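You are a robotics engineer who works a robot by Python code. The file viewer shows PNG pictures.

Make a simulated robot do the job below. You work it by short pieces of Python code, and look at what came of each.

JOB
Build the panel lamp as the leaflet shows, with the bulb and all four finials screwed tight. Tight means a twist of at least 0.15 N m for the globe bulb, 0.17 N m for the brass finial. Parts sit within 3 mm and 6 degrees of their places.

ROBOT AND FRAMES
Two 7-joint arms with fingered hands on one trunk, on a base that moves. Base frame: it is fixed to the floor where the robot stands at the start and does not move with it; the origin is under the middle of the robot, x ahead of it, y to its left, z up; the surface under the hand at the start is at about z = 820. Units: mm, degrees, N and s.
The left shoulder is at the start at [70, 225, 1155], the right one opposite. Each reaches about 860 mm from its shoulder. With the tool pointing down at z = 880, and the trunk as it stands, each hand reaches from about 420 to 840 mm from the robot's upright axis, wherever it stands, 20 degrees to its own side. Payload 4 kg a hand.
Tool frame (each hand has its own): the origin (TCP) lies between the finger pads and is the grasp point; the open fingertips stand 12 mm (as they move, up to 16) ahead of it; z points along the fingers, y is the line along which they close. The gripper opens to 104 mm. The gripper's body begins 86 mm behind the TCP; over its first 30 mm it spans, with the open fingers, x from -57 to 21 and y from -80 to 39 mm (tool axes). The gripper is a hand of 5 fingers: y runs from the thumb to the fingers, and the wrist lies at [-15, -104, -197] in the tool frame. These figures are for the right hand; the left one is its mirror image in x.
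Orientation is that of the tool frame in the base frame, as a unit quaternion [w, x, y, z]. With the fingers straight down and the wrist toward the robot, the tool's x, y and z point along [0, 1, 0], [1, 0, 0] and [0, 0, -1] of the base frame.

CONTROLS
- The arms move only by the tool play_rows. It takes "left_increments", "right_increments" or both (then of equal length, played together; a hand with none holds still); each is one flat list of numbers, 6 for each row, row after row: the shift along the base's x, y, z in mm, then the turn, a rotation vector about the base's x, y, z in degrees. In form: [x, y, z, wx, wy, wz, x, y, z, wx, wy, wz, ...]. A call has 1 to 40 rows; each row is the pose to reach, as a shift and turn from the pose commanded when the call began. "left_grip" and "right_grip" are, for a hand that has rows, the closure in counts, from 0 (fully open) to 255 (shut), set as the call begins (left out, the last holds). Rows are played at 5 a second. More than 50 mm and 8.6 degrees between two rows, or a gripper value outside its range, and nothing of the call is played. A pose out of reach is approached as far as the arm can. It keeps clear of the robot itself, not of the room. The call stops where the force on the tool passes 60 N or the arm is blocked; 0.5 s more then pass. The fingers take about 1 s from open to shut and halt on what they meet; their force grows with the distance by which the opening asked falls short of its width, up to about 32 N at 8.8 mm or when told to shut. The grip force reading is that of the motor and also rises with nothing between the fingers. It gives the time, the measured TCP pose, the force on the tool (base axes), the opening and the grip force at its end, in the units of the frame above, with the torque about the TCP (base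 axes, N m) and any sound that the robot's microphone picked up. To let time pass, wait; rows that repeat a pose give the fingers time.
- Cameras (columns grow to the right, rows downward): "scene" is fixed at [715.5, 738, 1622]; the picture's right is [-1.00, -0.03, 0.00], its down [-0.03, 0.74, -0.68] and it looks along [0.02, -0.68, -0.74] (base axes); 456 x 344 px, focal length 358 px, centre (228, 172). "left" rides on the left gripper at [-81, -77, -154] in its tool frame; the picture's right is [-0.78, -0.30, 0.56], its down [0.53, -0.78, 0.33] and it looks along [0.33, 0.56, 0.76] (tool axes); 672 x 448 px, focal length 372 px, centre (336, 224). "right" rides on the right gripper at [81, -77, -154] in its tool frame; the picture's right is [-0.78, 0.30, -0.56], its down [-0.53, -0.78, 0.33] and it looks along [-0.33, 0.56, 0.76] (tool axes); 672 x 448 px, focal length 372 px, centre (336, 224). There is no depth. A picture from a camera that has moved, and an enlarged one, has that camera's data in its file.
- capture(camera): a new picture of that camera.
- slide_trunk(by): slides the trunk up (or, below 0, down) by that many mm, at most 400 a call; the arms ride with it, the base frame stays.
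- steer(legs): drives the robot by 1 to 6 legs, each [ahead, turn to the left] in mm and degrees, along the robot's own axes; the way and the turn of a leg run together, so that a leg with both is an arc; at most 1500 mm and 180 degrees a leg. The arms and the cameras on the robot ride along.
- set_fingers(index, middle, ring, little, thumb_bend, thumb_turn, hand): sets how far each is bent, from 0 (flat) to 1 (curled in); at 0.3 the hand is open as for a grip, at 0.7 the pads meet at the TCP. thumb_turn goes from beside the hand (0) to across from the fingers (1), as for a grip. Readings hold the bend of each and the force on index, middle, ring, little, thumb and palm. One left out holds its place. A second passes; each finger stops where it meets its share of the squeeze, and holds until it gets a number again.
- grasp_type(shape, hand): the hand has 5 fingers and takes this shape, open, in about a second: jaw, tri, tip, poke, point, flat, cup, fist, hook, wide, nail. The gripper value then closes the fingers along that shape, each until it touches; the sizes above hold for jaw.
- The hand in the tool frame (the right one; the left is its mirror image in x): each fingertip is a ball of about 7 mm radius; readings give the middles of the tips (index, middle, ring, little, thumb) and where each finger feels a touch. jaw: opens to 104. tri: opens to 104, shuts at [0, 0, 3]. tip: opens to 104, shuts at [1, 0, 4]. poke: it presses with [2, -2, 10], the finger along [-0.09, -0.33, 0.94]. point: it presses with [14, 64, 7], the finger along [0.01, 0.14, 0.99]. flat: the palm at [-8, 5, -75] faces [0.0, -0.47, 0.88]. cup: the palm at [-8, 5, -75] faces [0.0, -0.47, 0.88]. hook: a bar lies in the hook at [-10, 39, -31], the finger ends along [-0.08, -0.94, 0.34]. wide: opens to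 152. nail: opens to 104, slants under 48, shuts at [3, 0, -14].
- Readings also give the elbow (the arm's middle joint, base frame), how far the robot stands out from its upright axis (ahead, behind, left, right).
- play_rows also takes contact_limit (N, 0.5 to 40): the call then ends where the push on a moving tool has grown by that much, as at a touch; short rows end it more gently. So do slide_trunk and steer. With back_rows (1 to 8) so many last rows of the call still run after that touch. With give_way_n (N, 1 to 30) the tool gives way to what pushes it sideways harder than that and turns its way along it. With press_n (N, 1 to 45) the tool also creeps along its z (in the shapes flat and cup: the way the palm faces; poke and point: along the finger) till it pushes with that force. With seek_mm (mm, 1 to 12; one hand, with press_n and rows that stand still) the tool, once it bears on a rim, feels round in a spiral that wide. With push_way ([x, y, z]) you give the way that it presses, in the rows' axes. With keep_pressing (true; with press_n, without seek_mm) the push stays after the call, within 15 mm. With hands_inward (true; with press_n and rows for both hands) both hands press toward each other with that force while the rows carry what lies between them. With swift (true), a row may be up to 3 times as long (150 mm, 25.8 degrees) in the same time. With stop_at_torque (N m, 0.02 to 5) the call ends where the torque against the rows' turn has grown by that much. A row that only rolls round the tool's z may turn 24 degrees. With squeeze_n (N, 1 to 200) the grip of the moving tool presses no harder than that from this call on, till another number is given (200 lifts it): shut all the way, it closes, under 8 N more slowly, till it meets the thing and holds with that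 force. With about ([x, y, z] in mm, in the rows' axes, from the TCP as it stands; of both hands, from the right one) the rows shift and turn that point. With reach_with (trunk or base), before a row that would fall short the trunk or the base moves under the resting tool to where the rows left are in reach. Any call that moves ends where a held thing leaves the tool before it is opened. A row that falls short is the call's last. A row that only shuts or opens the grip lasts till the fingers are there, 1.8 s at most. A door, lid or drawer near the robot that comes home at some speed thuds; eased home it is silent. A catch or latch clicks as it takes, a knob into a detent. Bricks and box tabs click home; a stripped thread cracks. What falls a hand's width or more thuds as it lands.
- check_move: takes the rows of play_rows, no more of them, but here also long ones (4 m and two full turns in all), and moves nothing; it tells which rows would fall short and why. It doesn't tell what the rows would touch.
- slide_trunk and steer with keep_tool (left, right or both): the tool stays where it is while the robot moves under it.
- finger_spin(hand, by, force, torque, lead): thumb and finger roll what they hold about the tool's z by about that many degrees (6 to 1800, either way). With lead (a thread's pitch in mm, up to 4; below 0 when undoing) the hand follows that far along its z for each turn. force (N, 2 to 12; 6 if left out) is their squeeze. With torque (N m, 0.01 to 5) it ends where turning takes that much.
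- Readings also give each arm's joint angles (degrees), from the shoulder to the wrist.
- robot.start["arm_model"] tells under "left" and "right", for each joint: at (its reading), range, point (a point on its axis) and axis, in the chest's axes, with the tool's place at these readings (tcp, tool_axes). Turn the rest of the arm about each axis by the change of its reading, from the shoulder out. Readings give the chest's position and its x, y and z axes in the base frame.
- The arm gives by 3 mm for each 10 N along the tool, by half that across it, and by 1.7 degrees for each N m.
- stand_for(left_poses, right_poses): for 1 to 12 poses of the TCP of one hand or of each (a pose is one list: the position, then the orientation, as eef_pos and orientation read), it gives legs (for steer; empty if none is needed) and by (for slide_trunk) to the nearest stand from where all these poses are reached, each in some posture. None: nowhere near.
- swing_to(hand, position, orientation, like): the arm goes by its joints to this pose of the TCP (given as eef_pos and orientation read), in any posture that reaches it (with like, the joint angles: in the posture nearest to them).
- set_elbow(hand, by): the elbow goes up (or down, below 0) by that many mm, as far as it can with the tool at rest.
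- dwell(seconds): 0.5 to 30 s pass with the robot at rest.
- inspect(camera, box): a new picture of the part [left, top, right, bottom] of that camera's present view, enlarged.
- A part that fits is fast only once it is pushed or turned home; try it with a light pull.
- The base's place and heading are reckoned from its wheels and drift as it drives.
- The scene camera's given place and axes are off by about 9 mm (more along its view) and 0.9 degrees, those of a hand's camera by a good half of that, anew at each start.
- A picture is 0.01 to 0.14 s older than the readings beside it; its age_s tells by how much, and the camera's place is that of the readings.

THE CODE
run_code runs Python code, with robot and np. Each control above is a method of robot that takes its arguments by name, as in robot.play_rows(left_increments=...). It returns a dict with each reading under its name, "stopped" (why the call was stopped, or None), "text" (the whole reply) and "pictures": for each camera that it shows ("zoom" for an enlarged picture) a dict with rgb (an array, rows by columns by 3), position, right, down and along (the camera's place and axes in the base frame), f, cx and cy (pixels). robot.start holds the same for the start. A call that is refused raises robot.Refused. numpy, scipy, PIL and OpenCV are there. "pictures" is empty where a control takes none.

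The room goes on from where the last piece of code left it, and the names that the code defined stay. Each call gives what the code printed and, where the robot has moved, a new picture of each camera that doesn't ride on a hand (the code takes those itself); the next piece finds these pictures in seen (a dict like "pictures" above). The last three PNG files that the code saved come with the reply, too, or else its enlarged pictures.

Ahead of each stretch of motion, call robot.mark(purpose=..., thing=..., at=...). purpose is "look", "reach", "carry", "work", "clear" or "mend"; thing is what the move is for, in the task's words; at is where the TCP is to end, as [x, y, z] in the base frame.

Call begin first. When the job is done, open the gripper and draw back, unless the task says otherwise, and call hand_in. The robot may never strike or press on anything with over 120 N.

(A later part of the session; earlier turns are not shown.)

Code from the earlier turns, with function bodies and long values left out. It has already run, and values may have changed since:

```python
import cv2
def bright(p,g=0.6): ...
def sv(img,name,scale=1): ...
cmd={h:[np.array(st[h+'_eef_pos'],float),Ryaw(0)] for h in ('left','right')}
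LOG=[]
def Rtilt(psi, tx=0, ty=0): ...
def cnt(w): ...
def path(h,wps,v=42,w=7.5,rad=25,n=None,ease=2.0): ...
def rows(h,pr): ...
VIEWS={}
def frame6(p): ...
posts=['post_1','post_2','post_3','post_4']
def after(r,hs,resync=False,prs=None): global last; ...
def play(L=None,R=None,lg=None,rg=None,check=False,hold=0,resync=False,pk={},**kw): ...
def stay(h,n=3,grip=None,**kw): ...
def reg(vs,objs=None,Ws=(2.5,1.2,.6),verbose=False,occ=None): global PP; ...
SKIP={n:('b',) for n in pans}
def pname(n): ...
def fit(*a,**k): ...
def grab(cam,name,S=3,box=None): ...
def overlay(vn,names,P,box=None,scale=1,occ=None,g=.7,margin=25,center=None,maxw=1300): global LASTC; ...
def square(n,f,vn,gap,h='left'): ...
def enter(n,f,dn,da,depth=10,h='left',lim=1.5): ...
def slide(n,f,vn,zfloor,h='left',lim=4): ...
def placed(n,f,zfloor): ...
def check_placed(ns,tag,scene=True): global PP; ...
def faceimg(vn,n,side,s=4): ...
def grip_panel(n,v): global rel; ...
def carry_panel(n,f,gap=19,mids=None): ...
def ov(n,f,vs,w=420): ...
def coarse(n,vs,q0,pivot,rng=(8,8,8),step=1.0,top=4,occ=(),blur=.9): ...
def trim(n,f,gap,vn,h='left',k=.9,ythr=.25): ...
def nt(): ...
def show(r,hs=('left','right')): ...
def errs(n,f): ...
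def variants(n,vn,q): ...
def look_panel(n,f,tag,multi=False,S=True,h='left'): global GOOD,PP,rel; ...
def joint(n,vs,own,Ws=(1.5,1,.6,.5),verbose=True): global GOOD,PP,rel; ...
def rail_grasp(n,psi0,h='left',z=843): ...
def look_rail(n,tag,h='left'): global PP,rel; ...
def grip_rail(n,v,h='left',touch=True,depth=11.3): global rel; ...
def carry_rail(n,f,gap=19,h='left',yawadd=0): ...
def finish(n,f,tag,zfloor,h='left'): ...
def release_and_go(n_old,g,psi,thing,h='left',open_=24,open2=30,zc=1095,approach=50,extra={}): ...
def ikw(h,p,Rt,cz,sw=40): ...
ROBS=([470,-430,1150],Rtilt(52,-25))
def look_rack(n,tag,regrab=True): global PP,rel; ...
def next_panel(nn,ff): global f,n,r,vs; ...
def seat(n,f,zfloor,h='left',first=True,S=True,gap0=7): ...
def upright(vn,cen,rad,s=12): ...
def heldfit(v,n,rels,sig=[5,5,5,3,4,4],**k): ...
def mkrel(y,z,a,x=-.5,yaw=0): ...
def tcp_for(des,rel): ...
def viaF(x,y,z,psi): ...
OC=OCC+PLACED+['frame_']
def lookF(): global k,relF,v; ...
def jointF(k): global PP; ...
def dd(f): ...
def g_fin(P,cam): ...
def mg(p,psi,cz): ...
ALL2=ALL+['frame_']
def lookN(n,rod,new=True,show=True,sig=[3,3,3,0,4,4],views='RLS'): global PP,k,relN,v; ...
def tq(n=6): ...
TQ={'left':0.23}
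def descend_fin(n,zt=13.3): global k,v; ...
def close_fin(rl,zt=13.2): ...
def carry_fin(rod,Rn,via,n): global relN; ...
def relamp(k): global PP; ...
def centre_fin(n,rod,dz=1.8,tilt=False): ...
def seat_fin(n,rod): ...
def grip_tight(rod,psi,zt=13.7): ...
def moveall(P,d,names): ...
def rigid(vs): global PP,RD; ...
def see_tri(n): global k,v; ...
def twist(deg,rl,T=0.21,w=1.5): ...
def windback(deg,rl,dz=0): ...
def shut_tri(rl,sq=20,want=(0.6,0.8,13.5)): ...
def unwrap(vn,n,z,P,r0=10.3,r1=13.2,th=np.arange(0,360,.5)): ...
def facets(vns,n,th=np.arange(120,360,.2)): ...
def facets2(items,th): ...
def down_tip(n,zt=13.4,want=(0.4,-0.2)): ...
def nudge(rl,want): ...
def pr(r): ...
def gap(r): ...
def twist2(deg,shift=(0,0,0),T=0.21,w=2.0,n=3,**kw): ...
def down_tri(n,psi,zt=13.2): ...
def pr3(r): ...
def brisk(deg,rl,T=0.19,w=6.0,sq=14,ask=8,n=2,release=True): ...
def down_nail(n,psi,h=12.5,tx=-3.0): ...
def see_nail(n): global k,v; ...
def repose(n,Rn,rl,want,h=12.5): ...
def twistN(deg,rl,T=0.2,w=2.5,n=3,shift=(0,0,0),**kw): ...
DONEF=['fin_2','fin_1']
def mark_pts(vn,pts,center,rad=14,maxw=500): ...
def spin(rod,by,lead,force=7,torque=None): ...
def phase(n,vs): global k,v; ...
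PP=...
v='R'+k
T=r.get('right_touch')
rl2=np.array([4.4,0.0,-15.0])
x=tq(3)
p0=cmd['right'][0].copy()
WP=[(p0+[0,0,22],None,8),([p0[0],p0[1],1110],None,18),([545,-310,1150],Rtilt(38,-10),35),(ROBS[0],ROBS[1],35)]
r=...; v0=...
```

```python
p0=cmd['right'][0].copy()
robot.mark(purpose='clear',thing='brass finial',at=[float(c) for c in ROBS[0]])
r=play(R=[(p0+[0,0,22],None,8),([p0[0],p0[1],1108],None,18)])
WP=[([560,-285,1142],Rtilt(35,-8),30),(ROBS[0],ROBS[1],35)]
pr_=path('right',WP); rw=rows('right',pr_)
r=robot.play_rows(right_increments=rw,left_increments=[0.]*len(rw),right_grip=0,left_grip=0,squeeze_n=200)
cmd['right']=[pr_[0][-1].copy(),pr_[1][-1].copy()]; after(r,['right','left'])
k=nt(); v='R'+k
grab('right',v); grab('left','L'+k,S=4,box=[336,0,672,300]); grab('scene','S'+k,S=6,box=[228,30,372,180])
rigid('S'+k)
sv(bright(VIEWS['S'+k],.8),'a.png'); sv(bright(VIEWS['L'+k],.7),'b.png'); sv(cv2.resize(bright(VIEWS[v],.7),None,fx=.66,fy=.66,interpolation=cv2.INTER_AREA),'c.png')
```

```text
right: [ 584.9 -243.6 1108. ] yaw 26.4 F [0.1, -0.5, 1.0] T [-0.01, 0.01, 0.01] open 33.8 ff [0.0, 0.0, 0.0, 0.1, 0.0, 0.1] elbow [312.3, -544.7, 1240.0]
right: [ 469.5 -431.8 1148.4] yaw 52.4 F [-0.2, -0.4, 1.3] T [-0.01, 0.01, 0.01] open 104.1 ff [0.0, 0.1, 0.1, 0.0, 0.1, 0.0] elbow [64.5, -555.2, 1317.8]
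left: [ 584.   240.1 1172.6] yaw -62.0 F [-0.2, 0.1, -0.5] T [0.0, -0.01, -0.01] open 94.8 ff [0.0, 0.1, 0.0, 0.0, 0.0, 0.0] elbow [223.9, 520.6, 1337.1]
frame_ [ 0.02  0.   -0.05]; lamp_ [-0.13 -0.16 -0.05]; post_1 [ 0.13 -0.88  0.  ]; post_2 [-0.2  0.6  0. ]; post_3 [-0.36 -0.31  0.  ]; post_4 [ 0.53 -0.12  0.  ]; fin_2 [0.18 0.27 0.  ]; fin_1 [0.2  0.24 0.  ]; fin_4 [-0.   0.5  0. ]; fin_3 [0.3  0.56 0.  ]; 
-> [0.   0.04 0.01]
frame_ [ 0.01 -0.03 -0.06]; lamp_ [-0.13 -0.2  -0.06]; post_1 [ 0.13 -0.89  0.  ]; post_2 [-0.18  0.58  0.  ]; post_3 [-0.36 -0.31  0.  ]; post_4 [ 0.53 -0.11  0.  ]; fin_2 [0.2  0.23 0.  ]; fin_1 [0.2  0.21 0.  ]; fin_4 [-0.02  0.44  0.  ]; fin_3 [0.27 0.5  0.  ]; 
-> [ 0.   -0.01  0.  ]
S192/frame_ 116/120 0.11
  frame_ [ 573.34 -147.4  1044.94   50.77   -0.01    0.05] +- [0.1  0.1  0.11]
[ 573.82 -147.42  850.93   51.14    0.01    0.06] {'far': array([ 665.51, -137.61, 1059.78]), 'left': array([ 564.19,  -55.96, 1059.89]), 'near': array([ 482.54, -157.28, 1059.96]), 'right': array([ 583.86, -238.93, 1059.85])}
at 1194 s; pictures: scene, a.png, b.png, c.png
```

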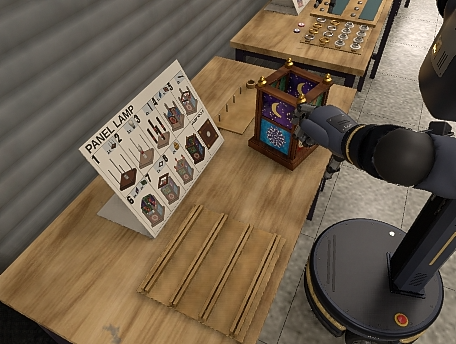

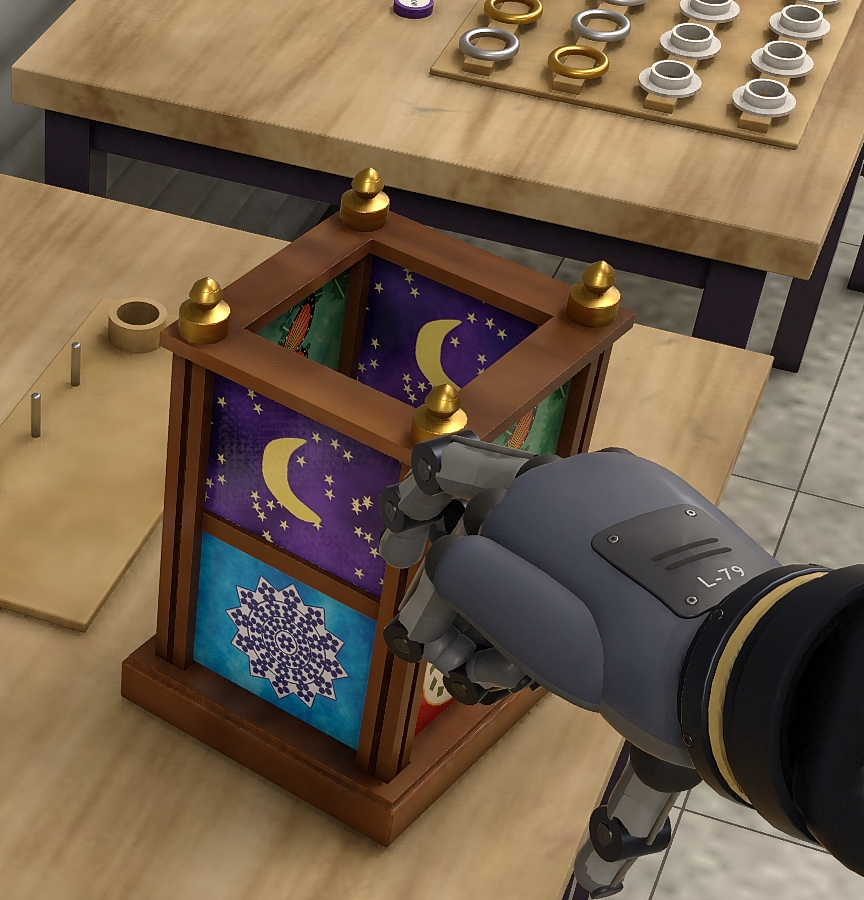

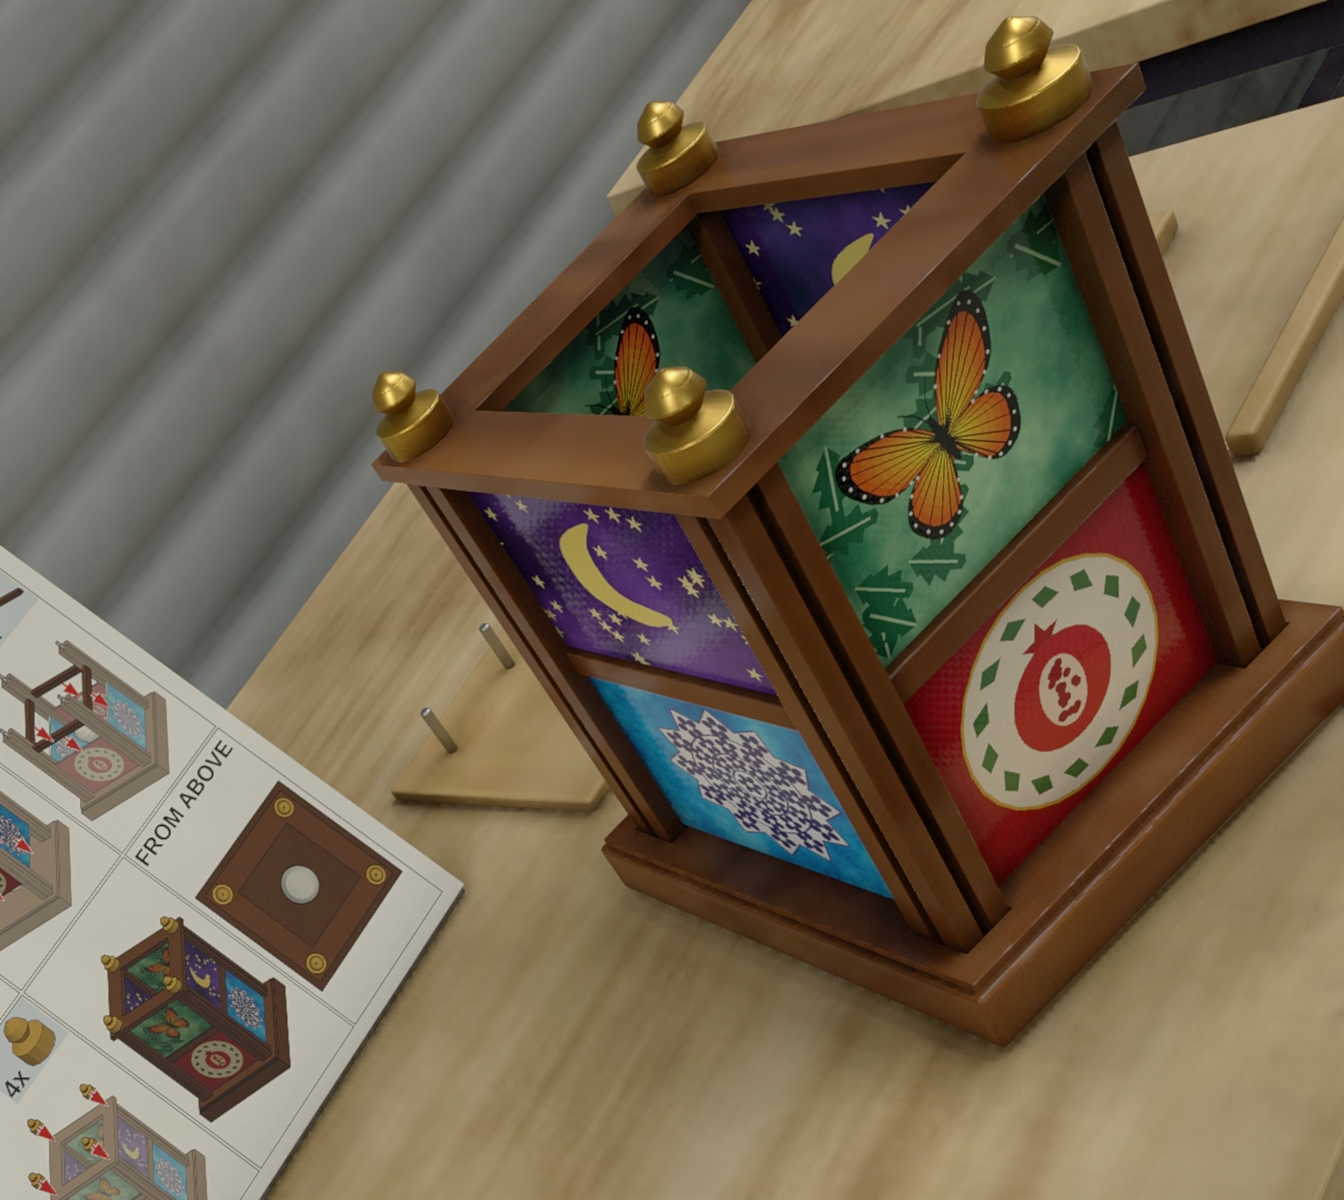

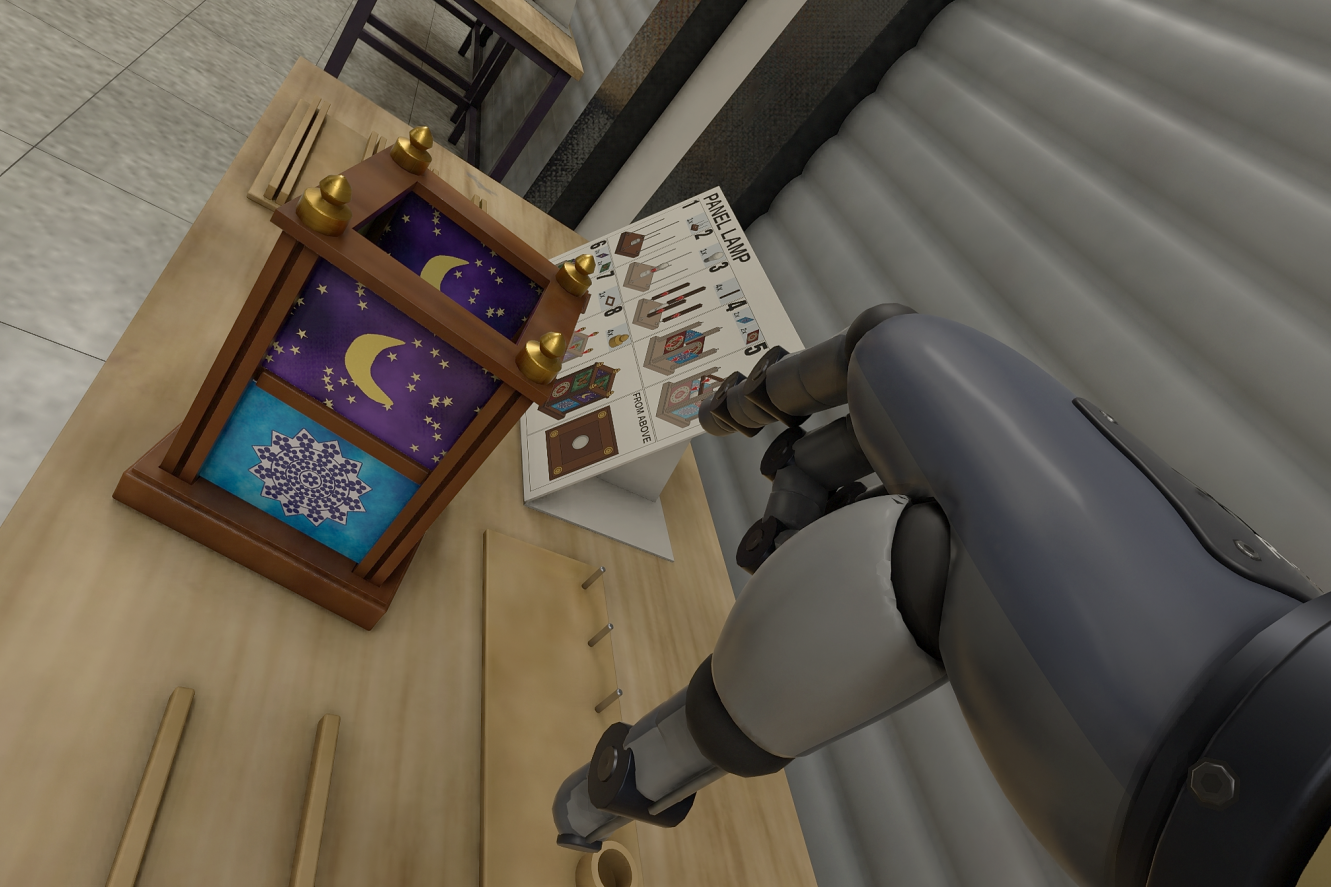

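```python
oc=OC+DONEF
reg([v,'L'+k],ALL2+DONEF,occ=oc,Ws=(4,2.5,1.2,.6,.5)); print(PP['v_'+v].round(2),PP['v_L'+k].round(2))
t0,R0=frame6(PP['lamp_'])
for n in ['frame_']+DONEF+list(posts)+[x for x in PP if x.startswith(('panel_','rail_'))]:
    try:
        Pq=fit(dict(PP),[(x+k,n) for x in 'RLS'],{n:[1,1,1,0 if n.startswith('fin') else 1,1,1]},Ws=(2,1,.6),occ=oc,skip=SKIP,verbose=False)
        print(n,'in lamp axes',(R0.T@(Pq[n][:3]-t0)).round(1),'change',(Pq[n]-PP[n]).round(1))
    except Exception as e: print(n,'err',e)
print('max force',max(np.linalg.norm(x[h+'_contact_force']) for x in LOG for h in ('left','right') if h+'_contact_force' in x))
print({l for x in LOG for l in x.get('text','').split('\n') if 'sound' in l.lower() or 'crack' in l.lower() or 'thud' in l.lower()})
print(TQ)
names=ALL2+DONEF+[x for x in PP if x.startswith(('panel_','rail_'))]
sv(overlay('L'+k,list(dict.fromkeys(names)),PP,occ=oc,maxw=1300),'a.png')
```

```text
[-0.65 -0.56  0.3  -0.03 -0.1   0.06] [-1.17  0.57 -0.82  0.   -0.09 -0.03]
frame_ in lamp axes [ -0.5   0.5 194.1] change [ 0.  -0.1  0.   0.  -0.  -0.1]
fin_2 in lamp axes [ 64.8  64.8 201.4] change [ 0.  -0.4 -0.1  0.  -1.1  0.1]
fin_1 in lamp axes [-65.2  64.9 201.2] change [ 0.1 -0.2 -0.1  0.  -1.  -0. ]
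fin_4 in lamp axes [ 65.1 -65.  201.4] change [-0.   0.1 -0.2  0.  -0.4  0.1]
fin_3 in lamp axes [-64.9 -65.1 201.3] change [ 0.1  0.1 -0.1  0.  -0.3  0.1]
post_1 in lamp axes [ 64.9 -65.   -3.5] change [-0.1 -0.   0.  -0.9  0.   0.1]
post_2 in lamp axes [65.4 65.3 -3.5] change [-0.3  0.8  0.  -0.7  0.1  0. ]
post_3 in lamp axes [-64.7  65.3  -3.5] change [-0.2  0.6 -0.   0.2  0.   0. ]
post_4 in lamp axes [-65.1 -65.2  -3.5] change [ 0.3 -0.2 -0.  -0.4  0.   0. ]
panel_moonF in lamp axes [ 65.3   0.2 192.2] change [0. 0. 0. 0. 0. 0.]
panel_red2 in lamp axes [ -0.1 -64.8  90.1] change [0. 0. 0. 0. 0. 0.]
panel_red3 in lamp axes [-0.8 65.2 89.9] change [0. 0. 0. 0. 0. 0.]
panel_moonN in lamp axes [-65.6   0.1 192.1] change [0. 0. 0. 0. 0. 0.]
panel_greenF in lamp axes [ -0.4 -65.1 192. ] change [0. 0. 0. 0. 0. 0.]
panel_blue2 in lamp axes [65.2  0.  89.6] change [0. 0. 0. 0. 0. 0.]
panel_blue3 in lamp axes [-65.    0.1  89.9] change [0. 0. 0. 0. 0. 0.]
panel_greenN in lamp axes [ -0.1  64.8 192.1] change [0. 0. 0. 0. 0. 0.]
rail_A in lamp axes [-64.1  -0.7  90.2] change [ 1.7  0.2 -0.6 -0.2  0.5 -0.7]
rail_B in lamp axes [ -0.4 -65.3  89.9] change [0. 0. 0. 0. 0. 0.]
rail_C in lamp axes [-0.5 64.8 90.6] change [-0.5 -0.1  0.   0.1 -0.3  0.2]
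rail_D in lamp axes [64.5 -0.5 91.1] change [ 0.  -0.   0.3 -0.2 -0.4 -0.3]
max force 9.209234495874236
set()
{'left': 0.247, 'near': 0.22, 'far': 0.27, 'right': 0.24}
at 1194 s; pictures: a.png
```

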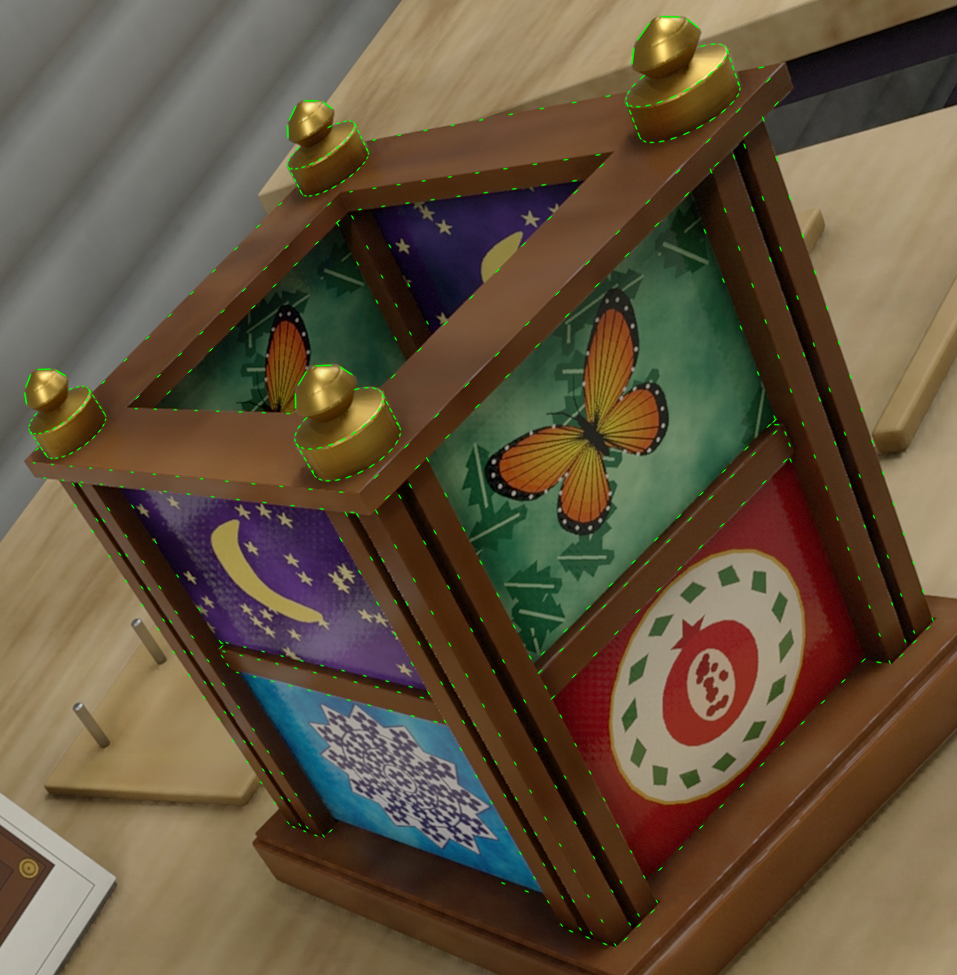

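Request:
hand_in()

```text
Handed in.
```

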